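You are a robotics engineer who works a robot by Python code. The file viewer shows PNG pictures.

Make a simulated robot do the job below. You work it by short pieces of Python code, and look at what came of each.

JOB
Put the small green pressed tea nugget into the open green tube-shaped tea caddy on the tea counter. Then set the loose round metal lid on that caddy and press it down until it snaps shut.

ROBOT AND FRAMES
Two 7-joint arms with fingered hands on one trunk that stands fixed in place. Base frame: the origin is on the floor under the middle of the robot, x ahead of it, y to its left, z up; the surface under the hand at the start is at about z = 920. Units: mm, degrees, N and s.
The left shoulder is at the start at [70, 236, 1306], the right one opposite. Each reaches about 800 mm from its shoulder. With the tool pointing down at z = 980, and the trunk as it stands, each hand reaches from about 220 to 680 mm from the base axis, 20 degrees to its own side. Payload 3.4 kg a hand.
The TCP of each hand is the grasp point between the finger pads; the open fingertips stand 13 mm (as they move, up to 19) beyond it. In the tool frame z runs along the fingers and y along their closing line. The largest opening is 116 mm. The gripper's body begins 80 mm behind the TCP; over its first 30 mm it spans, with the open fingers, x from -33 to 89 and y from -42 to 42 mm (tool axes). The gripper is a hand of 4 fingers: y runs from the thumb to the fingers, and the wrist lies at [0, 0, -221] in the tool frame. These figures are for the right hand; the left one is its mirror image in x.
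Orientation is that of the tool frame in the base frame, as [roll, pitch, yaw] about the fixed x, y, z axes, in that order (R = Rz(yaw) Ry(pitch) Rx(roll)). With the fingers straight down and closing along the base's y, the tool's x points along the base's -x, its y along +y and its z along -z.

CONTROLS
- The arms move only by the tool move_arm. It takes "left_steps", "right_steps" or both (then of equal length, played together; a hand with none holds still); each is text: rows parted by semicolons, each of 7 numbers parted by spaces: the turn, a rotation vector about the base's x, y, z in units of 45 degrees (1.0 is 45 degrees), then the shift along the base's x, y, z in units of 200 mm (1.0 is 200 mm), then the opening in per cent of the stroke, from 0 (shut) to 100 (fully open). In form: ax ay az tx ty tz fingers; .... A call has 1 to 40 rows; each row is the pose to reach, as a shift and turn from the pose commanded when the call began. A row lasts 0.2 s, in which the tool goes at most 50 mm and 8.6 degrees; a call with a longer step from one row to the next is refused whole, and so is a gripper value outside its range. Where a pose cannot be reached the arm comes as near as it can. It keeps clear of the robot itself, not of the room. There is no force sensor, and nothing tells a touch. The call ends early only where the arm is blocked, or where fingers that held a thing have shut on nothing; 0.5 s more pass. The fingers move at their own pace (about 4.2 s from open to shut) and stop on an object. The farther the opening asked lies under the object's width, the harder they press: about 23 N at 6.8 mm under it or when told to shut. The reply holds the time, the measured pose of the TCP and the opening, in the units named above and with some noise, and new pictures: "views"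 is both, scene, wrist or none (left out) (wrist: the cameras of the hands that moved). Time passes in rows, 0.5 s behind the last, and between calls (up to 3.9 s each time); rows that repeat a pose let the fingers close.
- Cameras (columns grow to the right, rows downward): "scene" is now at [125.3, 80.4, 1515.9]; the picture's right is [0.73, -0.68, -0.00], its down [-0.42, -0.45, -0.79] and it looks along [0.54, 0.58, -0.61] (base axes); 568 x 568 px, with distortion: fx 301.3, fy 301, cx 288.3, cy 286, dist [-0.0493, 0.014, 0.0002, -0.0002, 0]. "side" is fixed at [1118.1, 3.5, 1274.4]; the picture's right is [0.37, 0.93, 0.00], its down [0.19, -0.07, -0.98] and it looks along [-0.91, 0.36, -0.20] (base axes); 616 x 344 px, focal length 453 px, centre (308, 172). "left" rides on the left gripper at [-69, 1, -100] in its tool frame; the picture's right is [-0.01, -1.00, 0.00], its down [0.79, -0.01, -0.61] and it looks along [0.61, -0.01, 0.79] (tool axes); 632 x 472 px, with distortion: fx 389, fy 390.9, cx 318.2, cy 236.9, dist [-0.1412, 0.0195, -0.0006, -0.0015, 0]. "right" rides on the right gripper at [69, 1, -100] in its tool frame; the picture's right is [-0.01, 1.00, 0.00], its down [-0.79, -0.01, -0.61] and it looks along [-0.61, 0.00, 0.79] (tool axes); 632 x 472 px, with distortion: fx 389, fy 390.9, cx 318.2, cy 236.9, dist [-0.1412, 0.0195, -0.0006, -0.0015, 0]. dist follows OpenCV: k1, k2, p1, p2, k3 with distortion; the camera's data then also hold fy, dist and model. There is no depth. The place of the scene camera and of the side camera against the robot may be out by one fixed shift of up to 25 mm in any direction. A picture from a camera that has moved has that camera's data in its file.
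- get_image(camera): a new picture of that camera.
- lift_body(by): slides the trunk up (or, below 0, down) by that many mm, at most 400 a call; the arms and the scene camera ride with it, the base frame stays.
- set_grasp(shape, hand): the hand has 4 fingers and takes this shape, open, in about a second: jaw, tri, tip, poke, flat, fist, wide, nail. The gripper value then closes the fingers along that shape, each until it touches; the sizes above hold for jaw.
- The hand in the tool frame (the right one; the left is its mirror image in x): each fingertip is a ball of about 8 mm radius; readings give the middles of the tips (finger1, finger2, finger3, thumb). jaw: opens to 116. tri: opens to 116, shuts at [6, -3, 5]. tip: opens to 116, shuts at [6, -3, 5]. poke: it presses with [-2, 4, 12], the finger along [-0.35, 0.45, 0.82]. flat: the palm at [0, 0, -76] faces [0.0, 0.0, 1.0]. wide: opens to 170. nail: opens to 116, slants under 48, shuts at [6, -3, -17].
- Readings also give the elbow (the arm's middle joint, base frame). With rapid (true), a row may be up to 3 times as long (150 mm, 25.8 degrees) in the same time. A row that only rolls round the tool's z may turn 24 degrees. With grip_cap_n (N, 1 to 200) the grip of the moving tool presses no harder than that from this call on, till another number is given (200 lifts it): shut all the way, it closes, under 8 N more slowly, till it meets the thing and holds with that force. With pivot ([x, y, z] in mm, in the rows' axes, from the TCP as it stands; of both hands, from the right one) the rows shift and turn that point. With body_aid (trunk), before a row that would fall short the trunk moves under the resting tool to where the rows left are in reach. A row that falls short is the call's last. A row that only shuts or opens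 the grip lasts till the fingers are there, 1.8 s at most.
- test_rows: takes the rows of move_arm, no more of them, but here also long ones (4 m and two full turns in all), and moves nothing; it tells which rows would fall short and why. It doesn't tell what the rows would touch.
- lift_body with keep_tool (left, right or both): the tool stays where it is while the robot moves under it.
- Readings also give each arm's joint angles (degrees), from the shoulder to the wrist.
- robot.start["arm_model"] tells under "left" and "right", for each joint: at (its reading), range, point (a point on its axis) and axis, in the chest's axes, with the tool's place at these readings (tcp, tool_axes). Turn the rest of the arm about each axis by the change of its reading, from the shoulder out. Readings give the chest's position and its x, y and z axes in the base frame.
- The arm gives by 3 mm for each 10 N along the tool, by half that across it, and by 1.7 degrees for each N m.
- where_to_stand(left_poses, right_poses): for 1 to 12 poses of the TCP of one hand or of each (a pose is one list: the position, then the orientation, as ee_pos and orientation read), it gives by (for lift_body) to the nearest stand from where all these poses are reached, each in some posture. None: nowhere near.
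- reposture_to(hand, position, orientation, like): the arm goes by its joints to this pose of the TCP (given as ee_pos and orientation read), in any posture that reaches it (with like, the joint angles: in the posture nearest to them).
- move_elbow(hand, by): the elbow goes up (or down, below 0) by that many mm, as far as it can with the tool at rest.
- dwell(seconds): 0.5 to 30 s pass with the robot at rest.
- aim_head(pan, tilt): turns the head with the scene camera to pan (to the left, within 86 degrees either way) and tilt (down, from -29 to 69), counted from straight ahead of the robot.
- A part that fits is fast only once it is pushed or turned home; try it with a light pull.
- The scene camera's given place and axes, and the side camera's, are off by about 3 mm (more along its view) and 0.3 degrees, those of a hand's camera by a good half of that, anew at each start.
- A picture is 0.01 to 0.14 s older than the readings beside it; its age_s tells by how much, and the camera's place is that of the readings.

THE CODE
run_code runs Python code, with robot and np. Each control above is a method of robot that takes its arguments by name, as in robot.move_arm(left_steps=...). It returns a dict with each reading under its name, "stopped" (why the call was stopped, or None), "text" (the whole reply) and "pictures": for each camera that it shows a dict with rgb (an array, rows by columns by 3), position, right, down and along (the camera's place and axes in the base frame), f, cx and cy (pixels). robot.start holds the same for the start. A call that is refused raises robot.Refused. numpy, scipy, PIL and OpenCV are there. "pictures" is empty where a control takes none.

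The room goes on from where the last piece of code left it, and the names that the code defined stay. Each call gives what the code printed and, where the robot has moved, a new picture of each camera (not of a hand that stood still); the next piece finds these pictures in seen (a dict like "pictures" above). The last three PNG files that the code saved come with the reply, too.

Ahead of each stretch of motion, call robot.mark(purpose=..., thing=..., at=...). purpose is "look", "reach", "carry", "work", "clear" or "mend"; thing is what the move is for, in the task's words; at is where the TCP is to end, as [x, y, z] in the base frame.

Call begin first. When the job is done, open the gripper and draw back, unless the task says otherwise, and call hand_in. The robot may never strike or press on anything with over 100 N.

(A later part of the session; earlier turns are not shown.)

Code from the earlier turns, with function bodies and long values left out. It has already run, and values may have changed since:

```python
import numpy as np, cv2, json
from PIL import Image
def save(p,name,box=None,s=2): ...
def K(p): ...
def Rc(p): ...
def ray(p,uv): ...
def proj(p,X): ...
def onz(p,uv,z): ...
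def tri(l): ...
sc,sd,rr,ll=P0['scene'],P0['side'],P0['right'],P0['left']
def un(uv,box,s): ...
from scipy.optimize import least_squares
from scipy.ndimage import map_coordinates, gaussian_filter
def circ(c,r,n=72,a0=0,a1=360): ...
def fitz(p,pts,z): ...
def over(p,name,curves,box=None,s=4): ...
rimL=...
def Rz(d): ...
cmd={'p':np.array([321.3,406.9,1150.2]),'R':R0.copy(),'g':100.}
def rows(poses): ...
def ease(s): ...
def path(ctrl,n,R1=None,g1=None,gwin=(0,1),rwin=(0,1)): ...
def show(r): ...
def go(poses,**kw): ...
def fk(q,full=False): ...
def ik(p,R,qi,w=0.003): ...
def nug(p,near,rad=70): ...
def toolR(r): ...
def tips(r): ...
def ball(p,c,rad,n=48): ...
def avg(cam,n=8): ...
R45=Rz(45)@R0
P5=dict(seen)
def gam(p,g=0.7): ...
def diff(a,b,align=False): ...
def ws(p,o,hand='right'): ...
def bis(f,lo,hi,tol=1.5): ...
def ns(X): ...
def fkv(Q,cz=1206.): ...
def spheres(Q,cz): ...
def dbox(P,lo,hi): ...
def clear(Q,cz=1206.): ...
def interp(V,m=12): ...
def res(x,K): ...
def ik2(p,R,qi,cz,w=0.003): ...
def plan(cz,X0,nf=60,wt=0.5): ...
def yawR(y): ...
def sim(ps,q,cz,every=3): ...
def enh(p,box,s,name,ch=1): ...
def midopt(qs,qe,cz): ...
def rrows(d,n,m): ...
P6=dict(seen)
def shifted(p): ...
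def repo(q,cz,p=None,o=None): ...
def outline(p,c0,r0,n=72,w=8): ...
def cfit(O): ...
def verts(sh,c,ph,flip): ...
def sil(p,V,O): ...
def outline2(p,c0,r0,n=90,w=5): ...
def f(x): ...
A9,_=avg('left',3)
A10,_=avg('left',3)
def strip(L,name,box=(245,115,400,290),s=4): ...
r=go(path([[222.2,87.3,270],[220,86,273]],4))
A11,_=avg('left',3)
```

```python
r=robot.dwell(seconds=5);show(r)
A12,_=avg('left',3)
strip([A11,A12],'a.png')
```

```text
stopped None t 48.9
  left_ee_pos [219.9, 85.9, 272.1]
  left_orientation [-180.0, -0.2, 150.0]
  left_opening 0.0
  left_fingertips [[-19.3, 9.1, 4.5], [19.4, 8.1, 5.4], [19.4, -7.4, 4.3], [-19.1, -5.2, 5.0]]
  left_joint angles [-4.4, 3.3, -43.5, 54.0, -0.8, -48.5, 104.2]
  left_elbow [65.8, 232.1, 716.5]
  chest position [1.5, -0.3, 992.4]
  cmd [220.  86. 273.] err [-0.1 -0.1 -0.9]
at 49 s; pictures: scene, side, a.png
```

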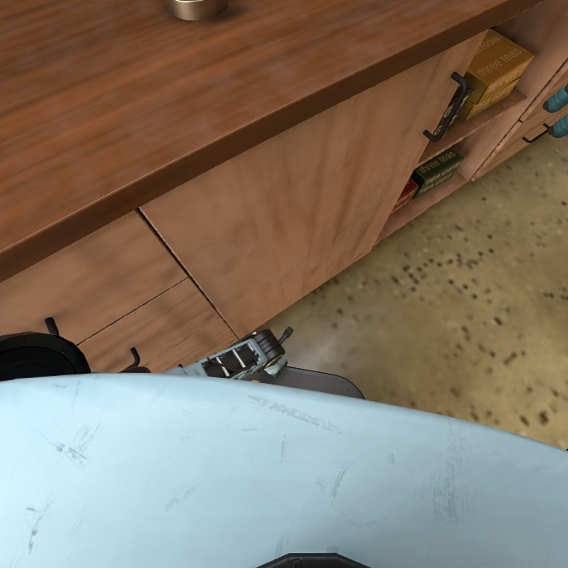

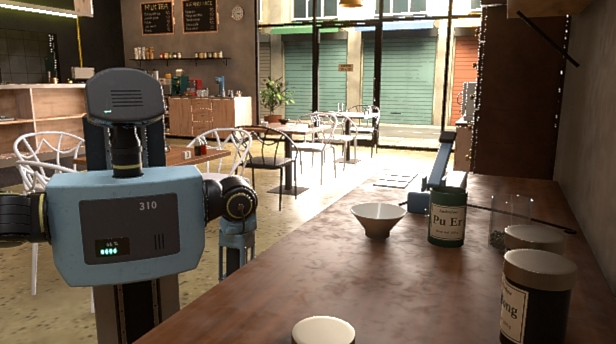

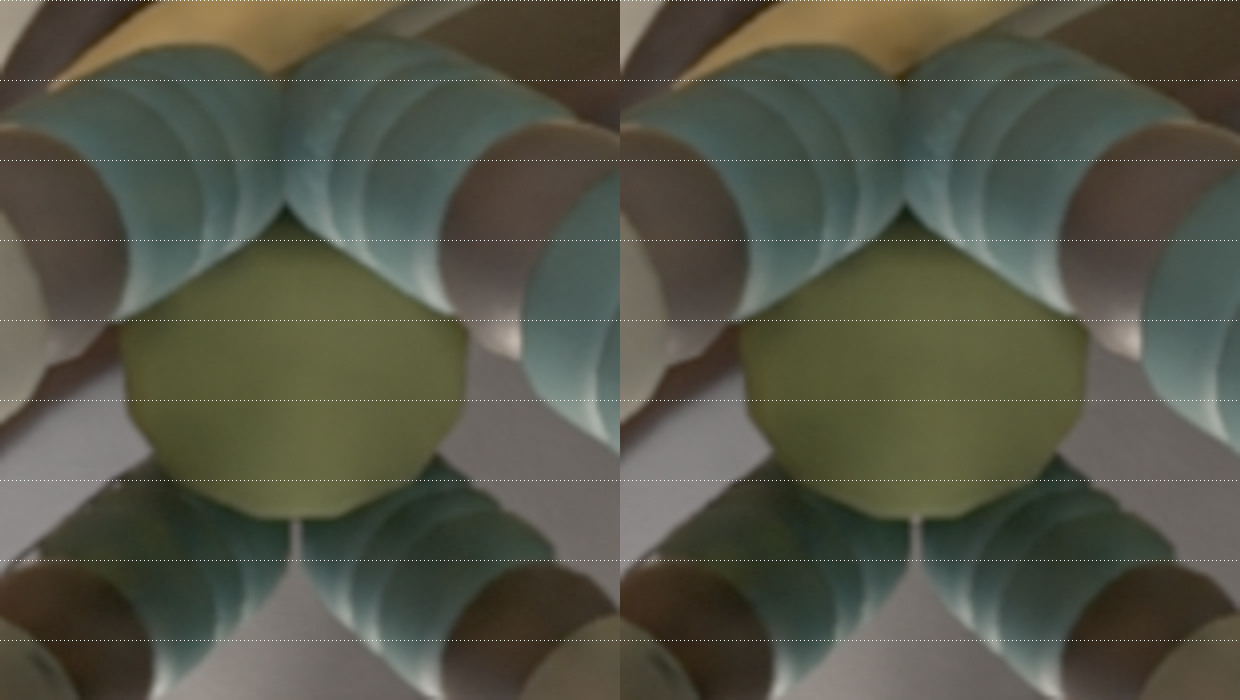

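```python
def nedge(p):
    im=cv2.GaussianBlur(np.asarray(p['rgb'],np.float32),(0,0),0.7);g=(im[...,1]-im[...,2])/(im.sum(2)+10);out=[]
    for a in np.radians([0,10,45,60,80,100,120,135,170,180]):
        t=np.arange(30,52,.1);v=np.mean([map_coordinates(g,[204+t*np.sin(b),318.5+t*np.cos(b)],order=1) for b in a+np.radians([-3,-1.5,0,1.5,3])],0)
        th=(v[:30].mean()+v[-40:].mean())/2;out.append(t[np.argmax(v<th)])
    return np.array(out)
for p in (A10,A11,A12): print(nedge(p))
qn=np.array(r['left_joint angles']);keep=dict(cmd);cz=1327
print([round(clear(qn,c)[0].min()) for c in np.linspace(1326,990,10)])
cmd['p']=keep['p']+[0,0,335]
pp=path([[270,0,760],[350,-60,1080],[400,100,1180],[350,620,1130],[338,654,1090]],40,R1=R45,rwin=(0.4,1))
Q=sim(pp,qn,cz);cmd.update(keep)
qo,e=ik2(np.array([272,20,770.]),yawR(140),np.array([45,13,-100,90,35,-66,135.]),cz)
QQ=interp(np.array([qn,qo]),8);env,slf,p,R,J=clear(QQ,cz)
for i in range(9): print(p[i],QQ[i],'tilt %.0f'%np.degrees(np.arccos(-R[i,2,2])),'env %.0f(%d) self %.0f(%d)'%(env[i].min(),env[i].argmin(),slf[i].min(),slf[i].argmin()))
cmd['p']=np.array([270,17,771.]);cmd['R']=yawR(140)
pp=path([[310,-50,1000],[400,60,1170],[350,560,1130],[338,654,1090]],36,R1=R45,rwin=(0.3,1))
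Q=sim(pp,qo,cz);cmd.update(keep)
```

```text
[44.5 44.5 42.6 37.9 44.1 44.8 43.  43.7 45.3 45.1]
[42.5 42.7 41.3 42.3 43.4 43.7 42.4 44.3 42.9 43.3]
[42.7 42.7 40.9 42.6 43.4 43.9 42.2 43.9 42.9 43.7]
[66, 66, 66, 66, 66, 66, 65, 52, 49, 49]
   0 [220.5  85.1 609.6] [ -4.9   3.1 -43.7  54.8  -1.3 -49.1 104.7] el [ 215.5  115.1 1051.1] env 71(12) self 16(1)
   3 [228.   72.9 633.1] [ -6.4   4.1 -43.9  62.5  -1.7 -55.2 105. ] el [ 213.5  123.1 1051.3] env 74(12) self 18(1)
   6 [243.2  52.4 682.8] [ -8.    5.  -44.1  75.6  -2.1 -66.4 105.2] el [ 210.8  131.8 1051.7] env 78(12) self 20(0)
   9 [264.6  32.  756. ] [ -8.1   4.7 -44.3  90.3  -2.2 -81.3 104.8] el [ 209.6  131.1 1051.7] env 77(12) self 19(0)
   12 [291.1  23.  848.3] [ -5.1   2.8 -43.5 104.5  -1.3 -98.9 103.3] el [ 213.8  114.5 1051.2] env 65(12) self 15(1)
   15 [320.3  43.6 950.8] [  14.2   13.3  -49.7  117.3   21.6 -115.   117.7] el [ 309.9   85.9 1068. ] env 59(12) self 33(0)
   18 [ 344.9  112.  1039.9] [  37.6   33.9  -52.1  127.8   56.3 -115.   134.9] el [ 428.3   97.8 1147.3] env 94(13) self 65(0)
   21 [ 357.8  215.6 1093.5] [  36.8   53.4  -35.6  132.6   72.6 -114.   132.7] el [ 456.6  176.8 1199.4] env 144(13) self 92(0)
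   24 [ 361.1  327.3 1117.4] [ 23.8  80.7 -18.4 128.9  87.  -99.7 125.8] el [ 442.8  273.6 1288.8] env 167(13) self 112(0)
   27 [ 358.6  432.6 1123.4] [ 27.9 106.  -32.6 118.3 100.9 -80.2 116.8] el [ 404.   310.4 1391.2] env 136(13) self 112(0)
   30 [ 353.1  523.7 1119.3] [ 28.8 109.9 -40.2 104.2 104.9 -76.7 112.3] el [ 393.9  315.1 1403.5] env 74(13) self 110(0)
   33 [ 346.7  594.6 1109.8] [ 27.4 107.6 -42.6  89.9 106.1 -76.7 111. ] el [ 400.8  312.8 1393.3] env 38(13) self 111(0)
   36 [ 341.   639.7 1098.2] [ 25.9 103.7 -42.2  78.7 105.5 -77.6 111. ] el [ 410.4  308.5 1377.2] env 26(13) self 113(0)
   39 [ 338.  654. 1090.] [ 25.3 102.  -42.3  74.9 105.1 -77.5 111.4] el [ 414.1  306.5 1369.9] env 18(13) self 113(0)
code41:16: RuntimeWarning: invalid value encountered in arccos
  for i in range(9): print(p[i],QQ[i],'tilt %.0f'%np.degrees(np.arccos(-R[i,2,2])),'env %.0f(%d) self %.0f(%d)'%(env[i].min(),env[i].argmin(),slf[i].min(),slf[i].argmin()))
[223.7  89.4 607.5] [ -4.4   3.3 -43.5  54.   -0.8 -48.5 104.2] tilt nan env 66(12) self 16(1)
[270.6  58.4 636.3] [  1.2   5.1 -50.8  58.6   4.2 -51.1 108.4] tilt 4 env 55(12) self 19(0)
[302.3  29.8 666.4] [  6.9   6.9 -58.1  63.2   9.2 -53.7 112.7] tilt 8 env 53(12) self 21(0)
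[319.7   5.8 694.8] [ 12.5   8.8 -65.3  67.8  14.2 -56.4 116.9] tilt 10 env 57(12) self 24(0)
[324.8 -11.1 719.3] [ 18.1  10.6 -72.6  72.4  19.2 -59.  121.1] tilt 11 env 64(12) self 26(0)
[319.9 -19.3 738.9] [ 23.8  12.4 -79.9  77.   24.2 -61.6 125.3] tilt 10 env 73(12) self 29(0)
[307.8 -17.2 753.2] [ 29.4  14.2 -87.2  81.6  29.2 -64.2 129.6] tilt 8 env 80(12) self 32(0)
[291.   -4.1 763.1] [ 35.   16.  -94.5  86.2  34.2 -66.8 133.8] tilt 5 env 83(12) self 35(0)
[272.  20. 770.] [  40.7   17.9 -101.8   90.8   39.2  -69.4  138. ] tilt nan env 81(12) self 38(0)
   0 [270.3  16.4 772.9] [  40.7   17.4 -101.7   91.2   39.2  -70.1  138.5] el [ 380.8   34.5 1118.5] env 84(12) self 38(0)
   3 [275.4   9.5 800.1] [  42.8   17.8 -100.2   95.4   41.   -74.   139.2] el [ 387.4   29.9 1125.8] env 86(12) self 38(0)
   6 [287.6   1.7 855.6] [ 47.3  18.7 -96.6 102.9  45.6 -81.4 140.2] el [ 401.1   21.5 1142.2] env 82(12) self 40(0)
   9 [307.5  10.  932.3] [ 53.7  21.9 -90.1 112.3  53.8 -90.1 140.4] el [ 424.4   19.2 1169.9] env 77(12) self 47(0)
   12 [ 330.9   57.4 1012. ] [ 60.   31.8 -80.8 122.6  64.9 -97.2 139. ] el [ 458.5   48.3 1207.1] env 91(13) self 62(0)
   15 [ 348.2  144.7 1070. ] [ 63.3  50.1 -70.5 131.   76.3 -99.7 136.2] el [ 483.4  125.9 1247.1] env 120(13) self 86(0)
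   18 [ 356.4  250.3 1102.4] [ 63.7  72.8 -62.9 133.1  85.8 -96.4 129.4] el [ 470.4  225.3 1291.7] env 152(13) self 107(0)
   21 [ 357.6  358.2 1116.3] [ 63.5  91.7 -61.6 127.2  91.9 -91.1 121.2] el [ 429.1  295.3 1331.1] env 162(13) self 114(0)
   24 [ 354.3  458.8 1118.1] [ 63.  101.2 -63.9 115.4  94.5 -87.5 115.8] el [ 400.   323.2 1350.2] env 117(12) self 114(0)
   27 [ 348.8  544.7 1112.3] [ 62.1 103.1 -66.  100.9  95.4 -85.7 113.6] el [ 393.8  328.  1353.7] env 56(13) self 113(0)
   30 [ 343.   609.3 1102.5] [ 61.2 101.  -67.3  86.8  95.7 -84.7 112.9] el [ 400.9  322.6 1348.9] env 31(13) self 114(0)
   33 [ 338.9  646.6 1092.8] [ 60.6  98.4 -68.   77.   95.7 -84.1 112.6] el [ 409.5  315.3 1342.5] env 21(13) self 114(0)
   35 [ 338.  654. 1090.] [ 60.4  97.7 -68.2  74.9  95.7 -83.9 112.6] el [ 411.7  313.3 1340.8] env 18(13) self 114(0)
at 49 s; pictures: none, as the robot has not moved
```

```python
robot.mark(purpose="mend",thing="small green pressed tea nugget",at=[270,17,771])
r=robot.lift_body(by=335);cmd['p']=cmd['p']+[0,0,335];show(r)
A13,_=avg('left',2);e13=nedge(A13);print(e13)
if not r['stopped'] and np.median(np.abs(e13-nedge(A12)))<1.5:
    r=repo(qo,1327,[270,17,771],[180,0,140])
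    A14,_=avg('left',2);print(nedge(A14));strip([A12,A13,A14],'a.png',s=3)
```

```text
stopped None t 53.6
  left_ee_pos [220.6, 85.7, 607.8]
  left_orientation [-180.0, -0.2, 150.0]
  left_opening 0.0
  left_fingertips [[-19.3, 9.1, 4.5], [18.6, 8.7, 4.5], [19.4, -7.4, 4.3], [-19.1, -5.2, 5.0]]
  left_joint angles [-4.3, 3.6, -44.2, 54.4, -0.4, -48.7, 104.6]
  left_elbow [71.6, 234.2, 1050.2]
  chest position [2.1, -0.5, 1326.4]
  cmd [220.  86. 608.] err [ 0.6 -0.3 -0.2]
[42.4 42.6 43.2 41.5 41.9 42.4 41.3 42.5 42.5 42.2]
stopped None t 56.2
  left_ee_pos [269.5, 17.7, 771.0]
  left_orientation [179.9, 0.0, 140.1]
  left_opening 0.0
  left_fingertips [[-19.3, 9.1, 4.5], [18.6, 8.7, 4.5], [19.4, -7.4, 4.3], [-19.1, -5.2, 5.0]]
  left_joint angles [37.7, 18.4, -98.2, 91.1, 36.8, -71.5, 136.1]
  left_elbow [232.5, 295.4, 1112.3]
  chest position [2.2, -1.8, 1326.8]
  cmd [270.  17. 771.] err [-0.5  0.7  0. ]
[42.5 42.8 42.6 40.1 41.3 43.3 40.9 42.4 42.3 42.3]
at 56 s; pictures: scene, right, left, side, a.png
```

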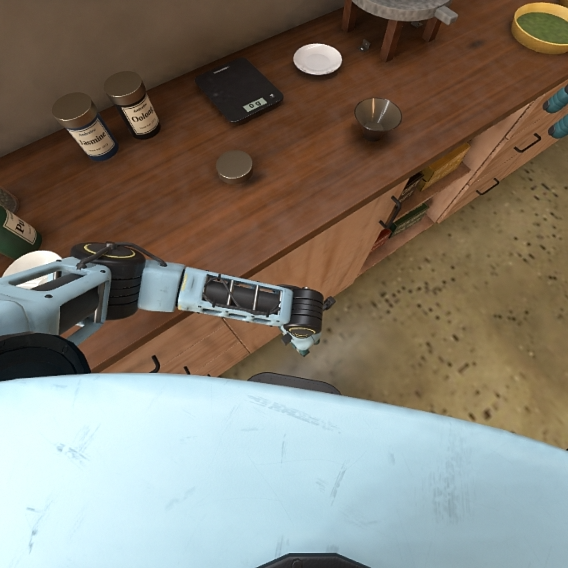

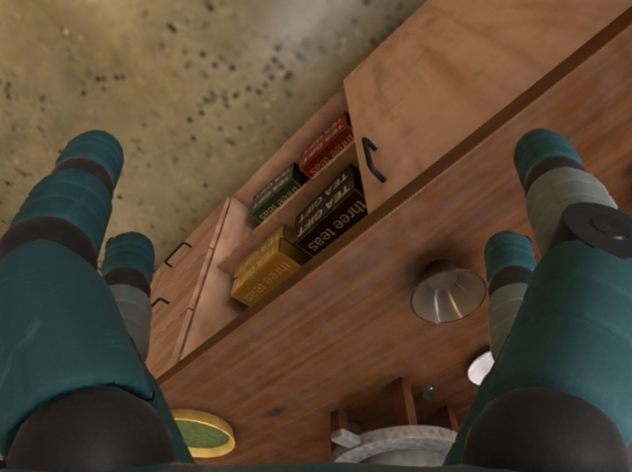

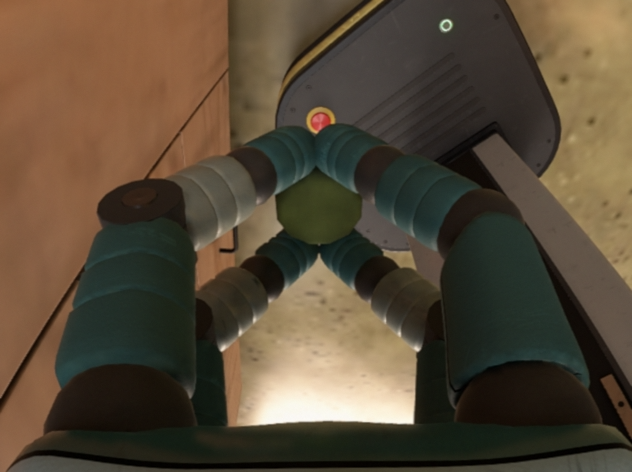

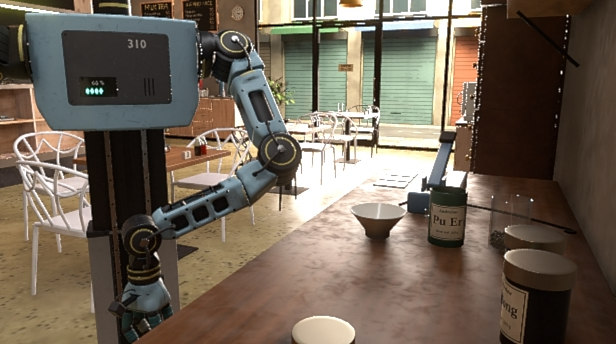

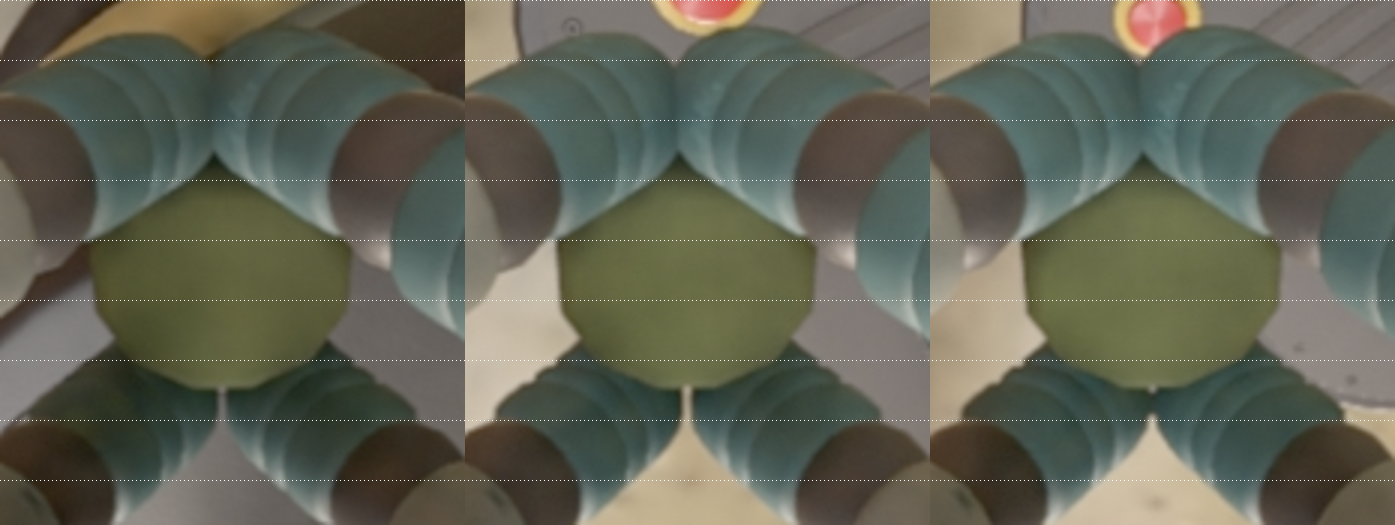

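```python
pp=path([[305,-45,1010],[410,60,1130],[360,540,1110],[338,654,1085]],40,R1=R45,rwin=(0.3,1))
Q=sim(pp,np.array(r['left_joint angles']),1327,every=4)
t=robot.test_rows(left_steps=rows(pp));print(t['text'])
if 'every row is in reach' in t['text'] and clear(Q[:28],1327)[0].min()>40:
    robot.mark(purpose="carry",thing="small green pressed tea nugget",at=[338,654,1032])
    r=go(pp)
```

```text
0 [270.2  16.6 772.6] [ 37.6  18.  -98.1  91.2  37.  -71.7 136.2] el [ 375.    43.3 1111. ] env 84(12) self 38(0)
   4 [276.1   8.9 807.3] [ 40.1  18.5 -96.4  96.7  39.2 -76.9 137.3] el [ 383.5   38.2 1119.2] env 86(12) self 39(0)
   8 [292.8   3.1 880.6] [ 45.8  19.8 -91.3 106.4  45.5 -86.6 138.5] el [ 402.1   28.2 1139.8] env 78(12) self 42(0)
   12 [322.4  33.4 974.8] [ 53.4  26.5 -81.8 117.9  57.  -96.7 137.3] el [ 436.6   37.1 1176.3] env 79(12) self 54(0)
   16 [ 349.8  126.7 1047.5] [  57.5   45.2  -69.4  128.4   70.3 -100.8  134.4] el [ 474.4  110.2 1221.6] env 99(13) self 80(0)
   20 [ 362.5  251.3 1084.2] [ 56.9  71.4 -59.4 131.5  81.9 -95.9 127.7] el [ 469.2  222.9 1278.5] env 134(13) self 106(0)
   24 [ 363.5  378.6 1098.3] [ 56.   93.  -58.1 124.   90.3 -87.4 119.4] el [ 426.   298.8 1333.5] env 142(13) self 114(0)
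   28 [ 357.4  493.5 1099.8] [ 55.4 101.8 -61.2 109.1  94.8 -83.  114.6] el [ 400.2  322.3 1355.8] env 80(12) self 114(0)
   32 [ 348.4  584.3 1094.7] [ 54.5 101.9 -63.1  92.   96.7 -81.9 113.1] el [ 400.3  322.3 1355.2] env 24(13) self 114(0)
   36 [ 340.4  640.4 1087.6] [ 54.   99.  -63.6  78.5  97.1 -82.1 112.6] el [ 409.2  315.1 1347.1] env 16(13) self 114(0)
   39 [ 338.  654. 1085.] [ 53.8  98.  -63.7  74.8  97.1 -82.2 112.5] el [ 412.4  312.4 1344.1] env 13(13) self 114(0)
every row is in reach
left fingertips at the last pose, as now bent (base frame): [[345.0, 674.0, 1081.0], [319.0, 646.0, 1081.0], [330.0, 635.0, 1081.0], [355.0, 664.0, 1080.0]]
stopped None t 65.2
  left_ee_pos [337.5, 655.2, 1085.2]
  left_orientation [179.9, -0.1, -135.0]
  left_opening 0.0
  left_fingertips [[-19.3, 9.1, 4.5], [18.6, 8.7, 4.5], [19.4, -7.4, 4.3], [-19.1, -5.2, 5.0]]
  left_joint angles [52.6, 97.5, -62.1, 73.9, 97.0, -82.5, 112.3]
  left_elbow [68.7, 510.0, 1343.5]
  chest position [1.9, 1.3, 1327.4]
  cmd [ 338.  654. 1085.] err [-0.5  1.2  0.2]
at 65 s; pictures: scene, left, side
```

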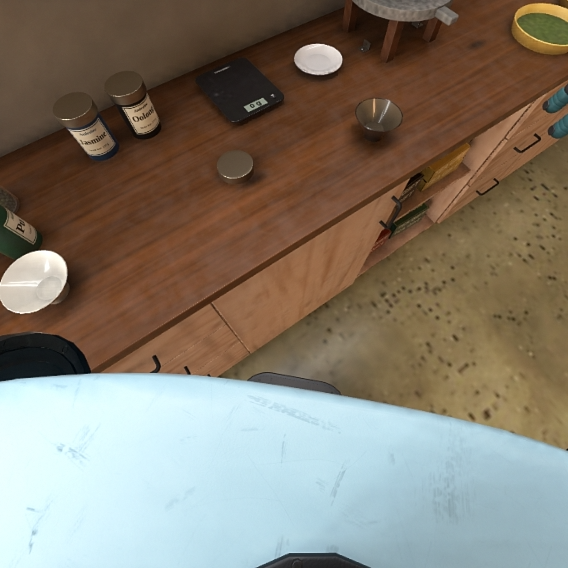

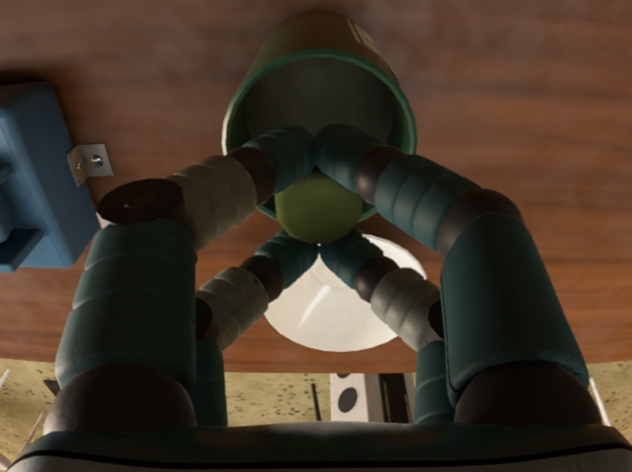

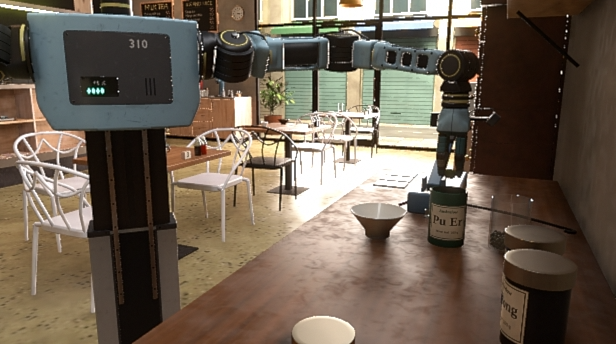

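```python
r15=r;A15,_=avg('left',4);As15,_=avg('side',4)
over(gam(A15,.6),'a.png',[circ([338,654,1040],40.5,120),circ([338,654,1002],38,120),circ([338,654,920],40.5,120)],(200,0,440,250),5)
over(gam(P5['left'],.6),'b.png',[circ([338,654,1040],40.5,120),circ([338,654,1002],38,120),circ([338,654,920],40.5,120)],(0,60,200,280),5)
save(gam(As15),'c.png',(400,140,500,260),8)
```

```text
at 65 s; pictures: a.png, b.png, c.png
```

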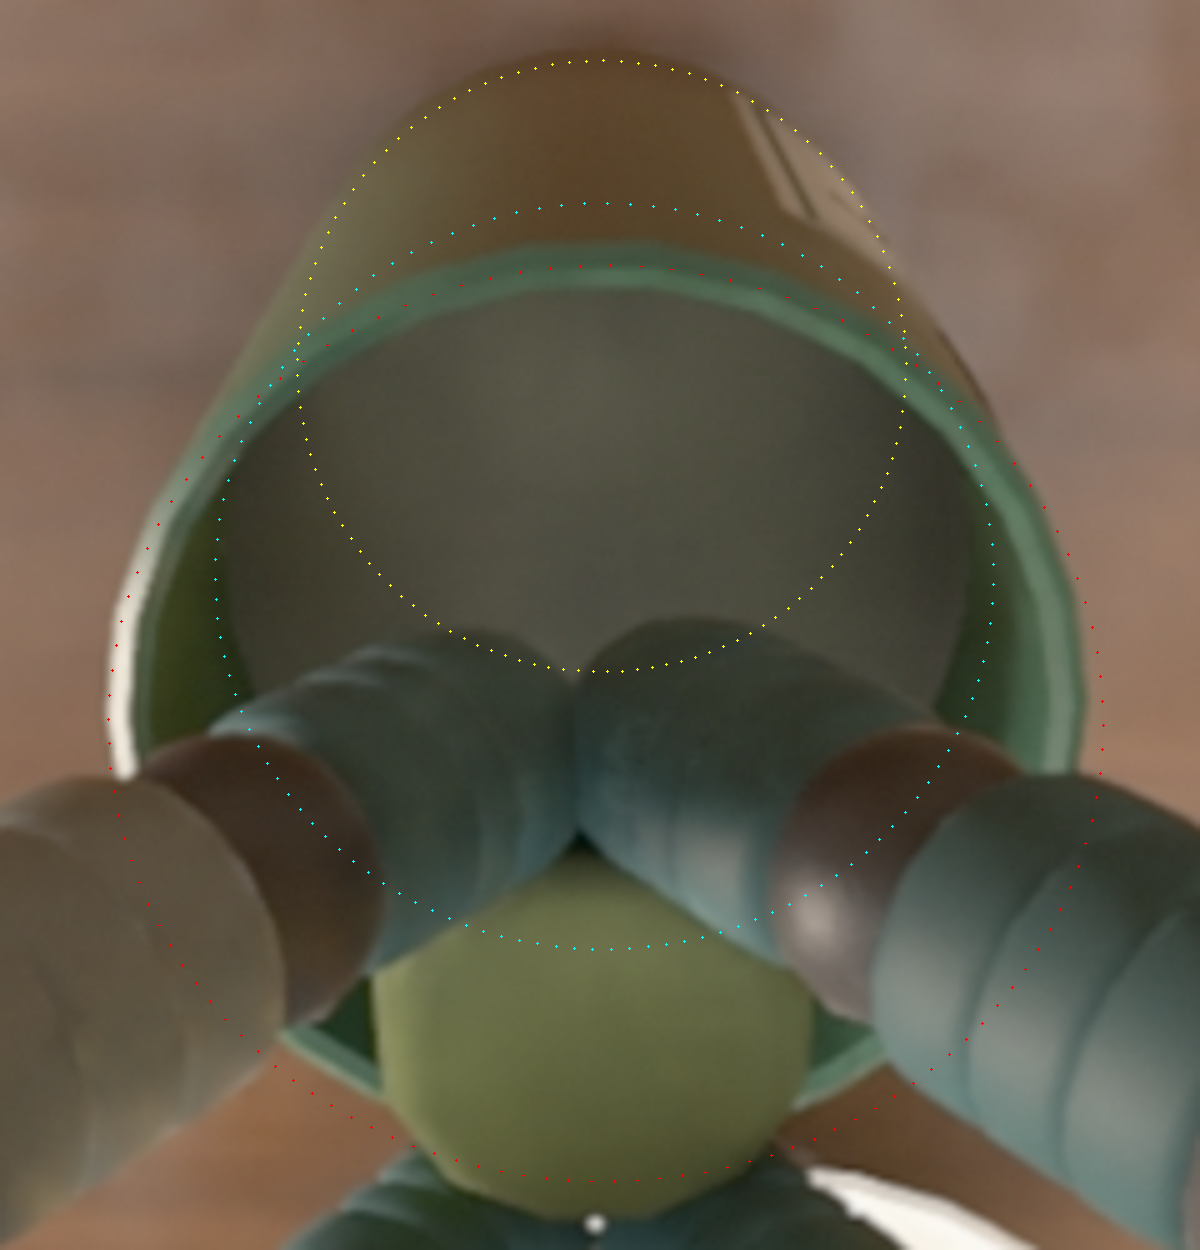

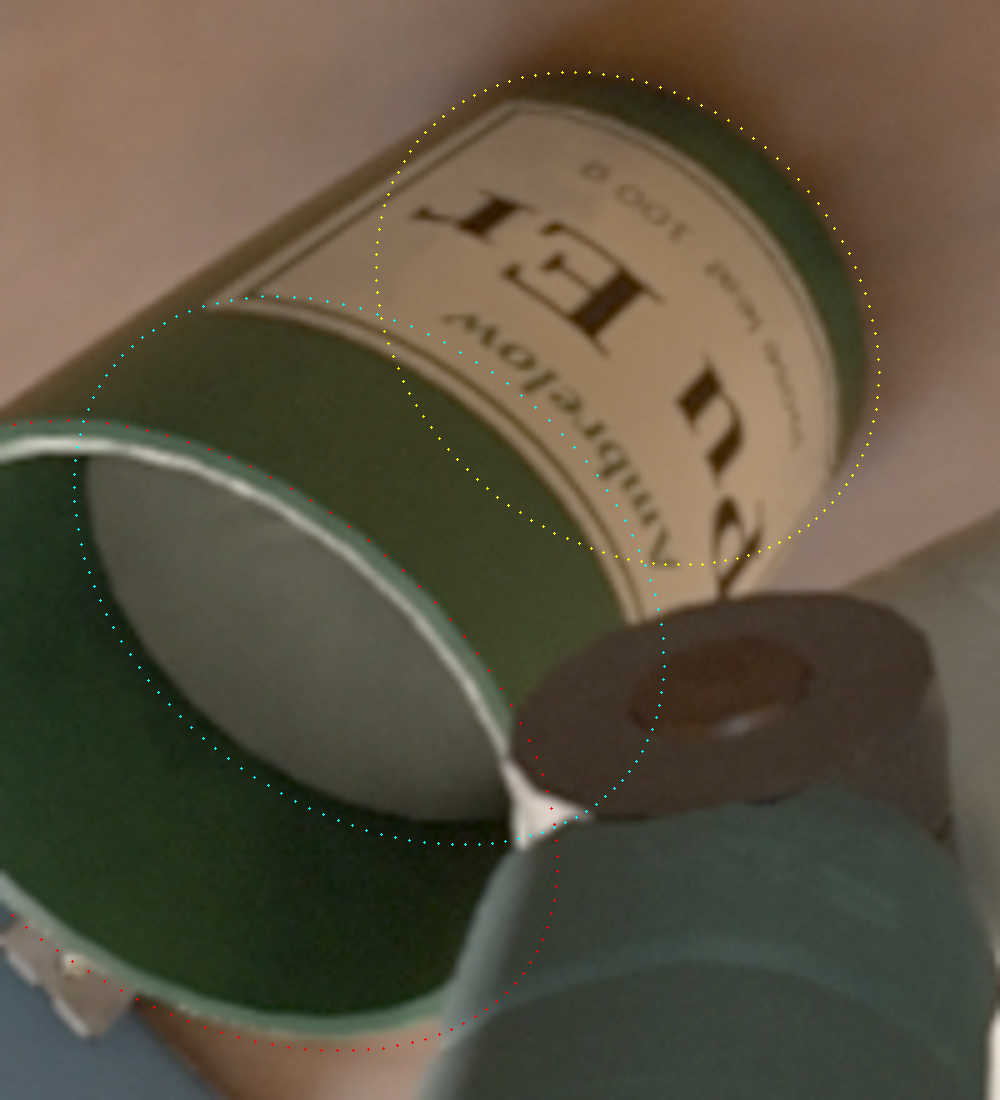

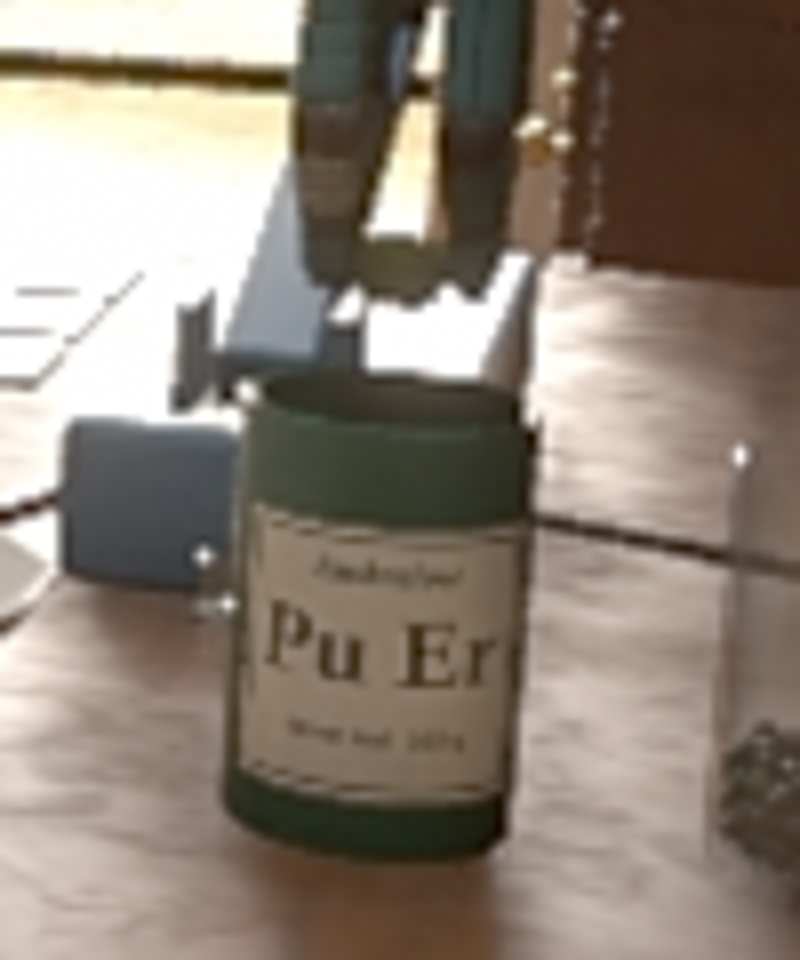

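```python
o15=[un(u,(200,0),5) for u in [(116,775),(107,705),(116,600),(155,500),(217,412),(310,335),(420,273),(535,243),(650,241),(770,272),(880,327),(965,400),(1035,490),(1075,595),(1085,700),(1078,770),(885,1058),(797,1108),(385,1102),(283,1042)]]
i15=[un(u,(200,0),5) for u in [(148,720),(158,610),(196,515),(255,435),(335,365),(430,315),(540,289),(650,288),(755,313),(850,360),(935,425),(995,510),(1035,605),(1048,700)]]
o5=[un(u,(0,60),5) for u in [(10,425),(80,417),(160,432),(260,472),(360,540),(440,615),(495,695),(440,1016),(370,1035),(280,1032),(180,1005),(80,955),(10,903)]]
def radial(p,pts,c): 
    Q=np.array([onz(p,u,c[2]) for u in pts]);return np.hypot(Q[:,0]-c[0],Q[:,1]-c[1])
s=least_squares(lambda x:np.r_[radial(A15,o15,x)-x[3],radial(P5['left'],o5,x)-x[3],radial(ll,rimL,x)-x[3]],[339,656,1040,40]);print(s.x,np.std(s.fun))
for z in (1038,1040,1042): print(z,fitz(A15,o15,z),fitz(A15,i15,z),fitz(P5['left'],o5,z),fitz(ll,rimL,z))
print('cam in tool',(A15['position']-np.array(r15['left_ee_pos']))@toolR(r15),(A15['position']-cmd['p'])@cmd['R'])
```

```text
[ 338.9  656.  1039.5   39.6] 0.443234642782729
1038 (array([338.8, 655.8,  39.9]), 0.16) (array([338.8, 655.8,  36.8]), 0.07) (array([337. , 655.7,  39.9]), 0.14) (array([338.7, 657. ,  39.6]), 0.31)
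1040 (array([339.4, 656.5,  39.4]), 0.15) (array([339.5, 656.4,  36.3]), 0.07) (array([339. , 654.7,  39.4]), 0.14) (array([339.1, 655.4,  39.4]), 0.31)
1042 (array([340.1, 657.2,  38.8]), 0.15) (array([340.1, 657.1,  35.8]), 0.07) (array([341. , 653.6,  39. ]), 0.14) (array([339.4, 653.9,  39.1]), 0.31)
cam in tool [-69.8   0.7 -99.6] [-70.4   1.7 -99.7]
at 65 s; pictures: none, as the robot has not moved
```

```python
robot.mark(purpose="carry",thing="small green pressed tea nugget",at=[338.5,654.8,1039])
pp=path([[338.5,654.8,1070],[338.5,654.8,1039]],7)
pp+=[(pp[-1][0],pp[-1][1],11)]
r=go(pp)
A16,_=avg('left',3);save(gam(A16,.6),'a.png',(160,30,480,350),3)
```

```text
stopped None t 67.9
  left_ee_pos [339.4, 654.8, 1038.8]
  left_orientation [-180.0, -0.2, -135.0]
  left_opening 12.4
  left_fingertips [[-19.1, 8.3, 3.0], [18.7, 8.8, 2.5], [19.2, -8.7, 2.6], [-19.7, -12.5, 2.8]]
  left_joint angles [49.3, 95.3, -66.2, 72.1, 98.7, -75.4, 111.6]
  left_elbow [79.4, 512.8, 1336.7]
  chest position [2.1, 1.3, 1327.4]
  cmd [ 338.5  654.8 1039. ] err [ 0.9  0.  -0.2]
at 68 s; pictures: scene, left, side, a.png
```

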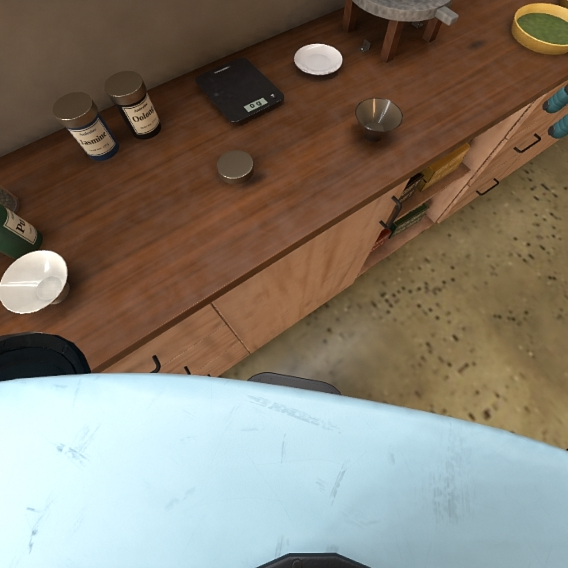

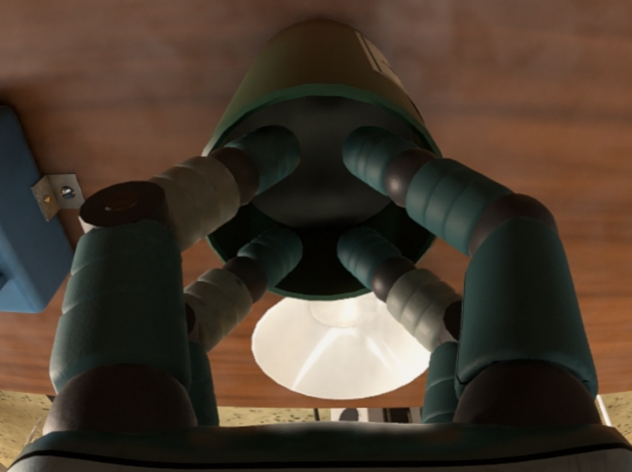

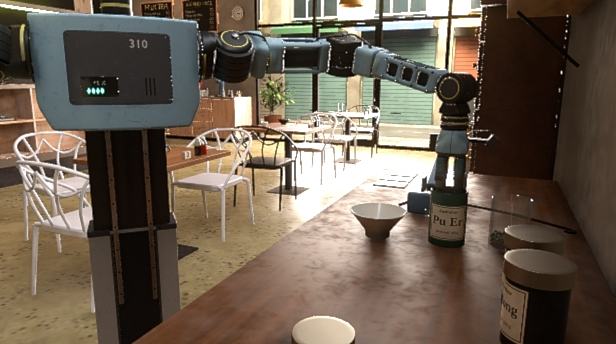

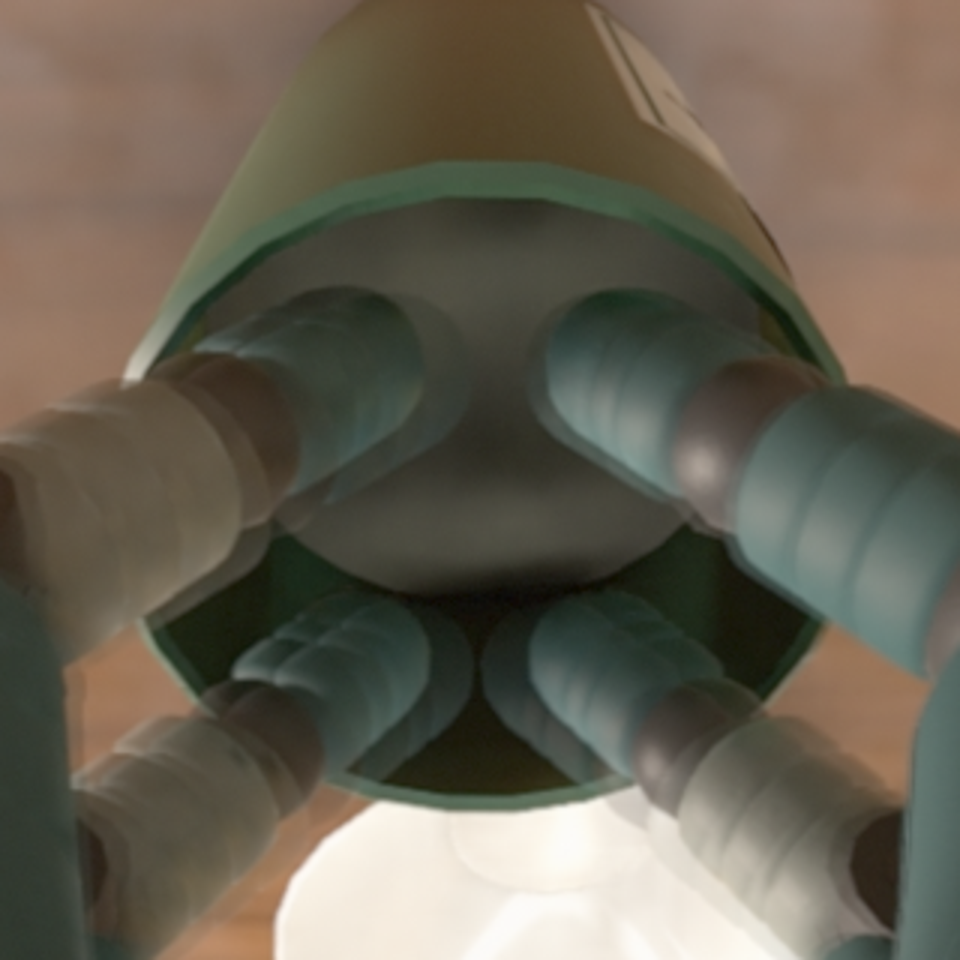

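```python
r16=r;A16,_=avg('left',3)
robot.mark(purpose="clear",thing="small green pressed tea nugget",at=[312,618,1095])
pp=path([[338.5,654.8,1085],[335,650,1095],[312,618,1095]],9,g1=45,gwin=(0.35,1))
r=go(pp)
```

```text
stopped None t 70.8
  left_ee_pos [311.8, 618.5, 1095.3]
  left_orientation [179.9, 0.0, -135.0]
  left_opening 51.2
  left_fingertips [[-18.7, 33.9, 4.5], [19.6, 34.0, 4.8], [18.9, -33.8, 5.0], [-19.1, -33.8, 5.1]]
  left_joint angles [51.5, 107.6, -64.6, 89.6, 101.1, -78.6, 118.5]
  left_elbow [33.2, 504.8, 1371.0]
  chest position [1.7, 1.2, 1327.4]
  cmd [ 312.  618. 1095.] err [-0.2  0.5  0.3]
at 71 s; pictures: scene, left, side
```

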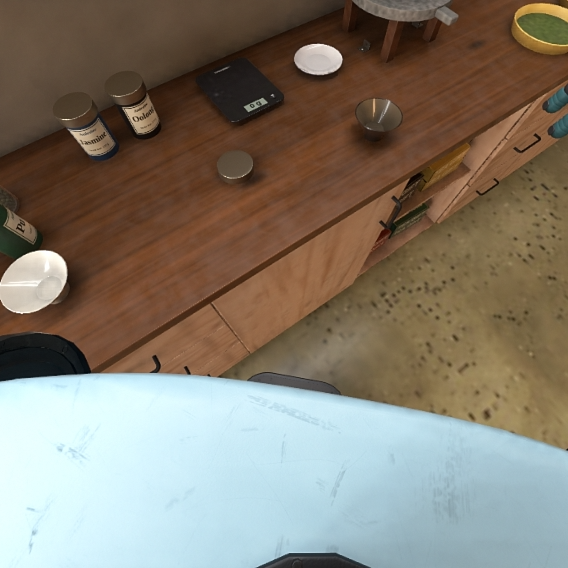

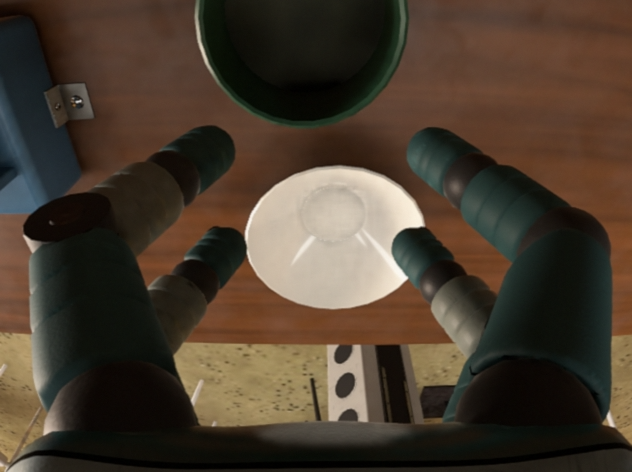

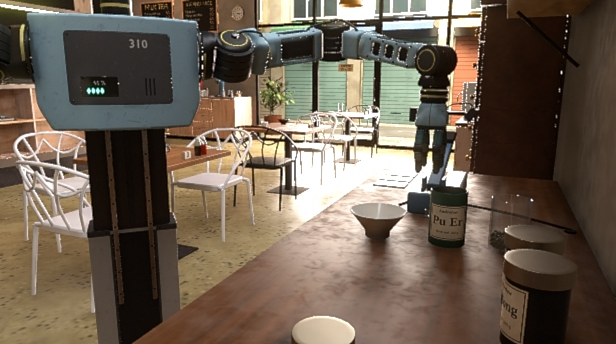

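```python
r17=r;A17,_=avg('left',8);As17,_=avg('side',6);Ac17,_=avg('scene',4)
def gain(p,k,g=.7):
    q=dict(p);q['rgb']=255*np.clip(np.asarray(p['rgb'],float)*k/255,0,1)**g;return q
C=np.array([339,655.6])
over(gain(A17,3),'a.png',[circ([*C,1039.7],39.5,120),circ([*C,1000],36.4,120),circ([*C,924],36.4,120)],(170,0,440,160),5)
over(gain(A16,3),'b.png',[circ([*C,1039.7],39.5,120),circ([*C,1000],36.4,120),circ([*C,924],36.4,120)],(180,0,470,320),4)
save(diff(As17,P6['side']),'c.png',None,2)
```

```text
at 71 s; pictures: a.png, b.png, c.png
```

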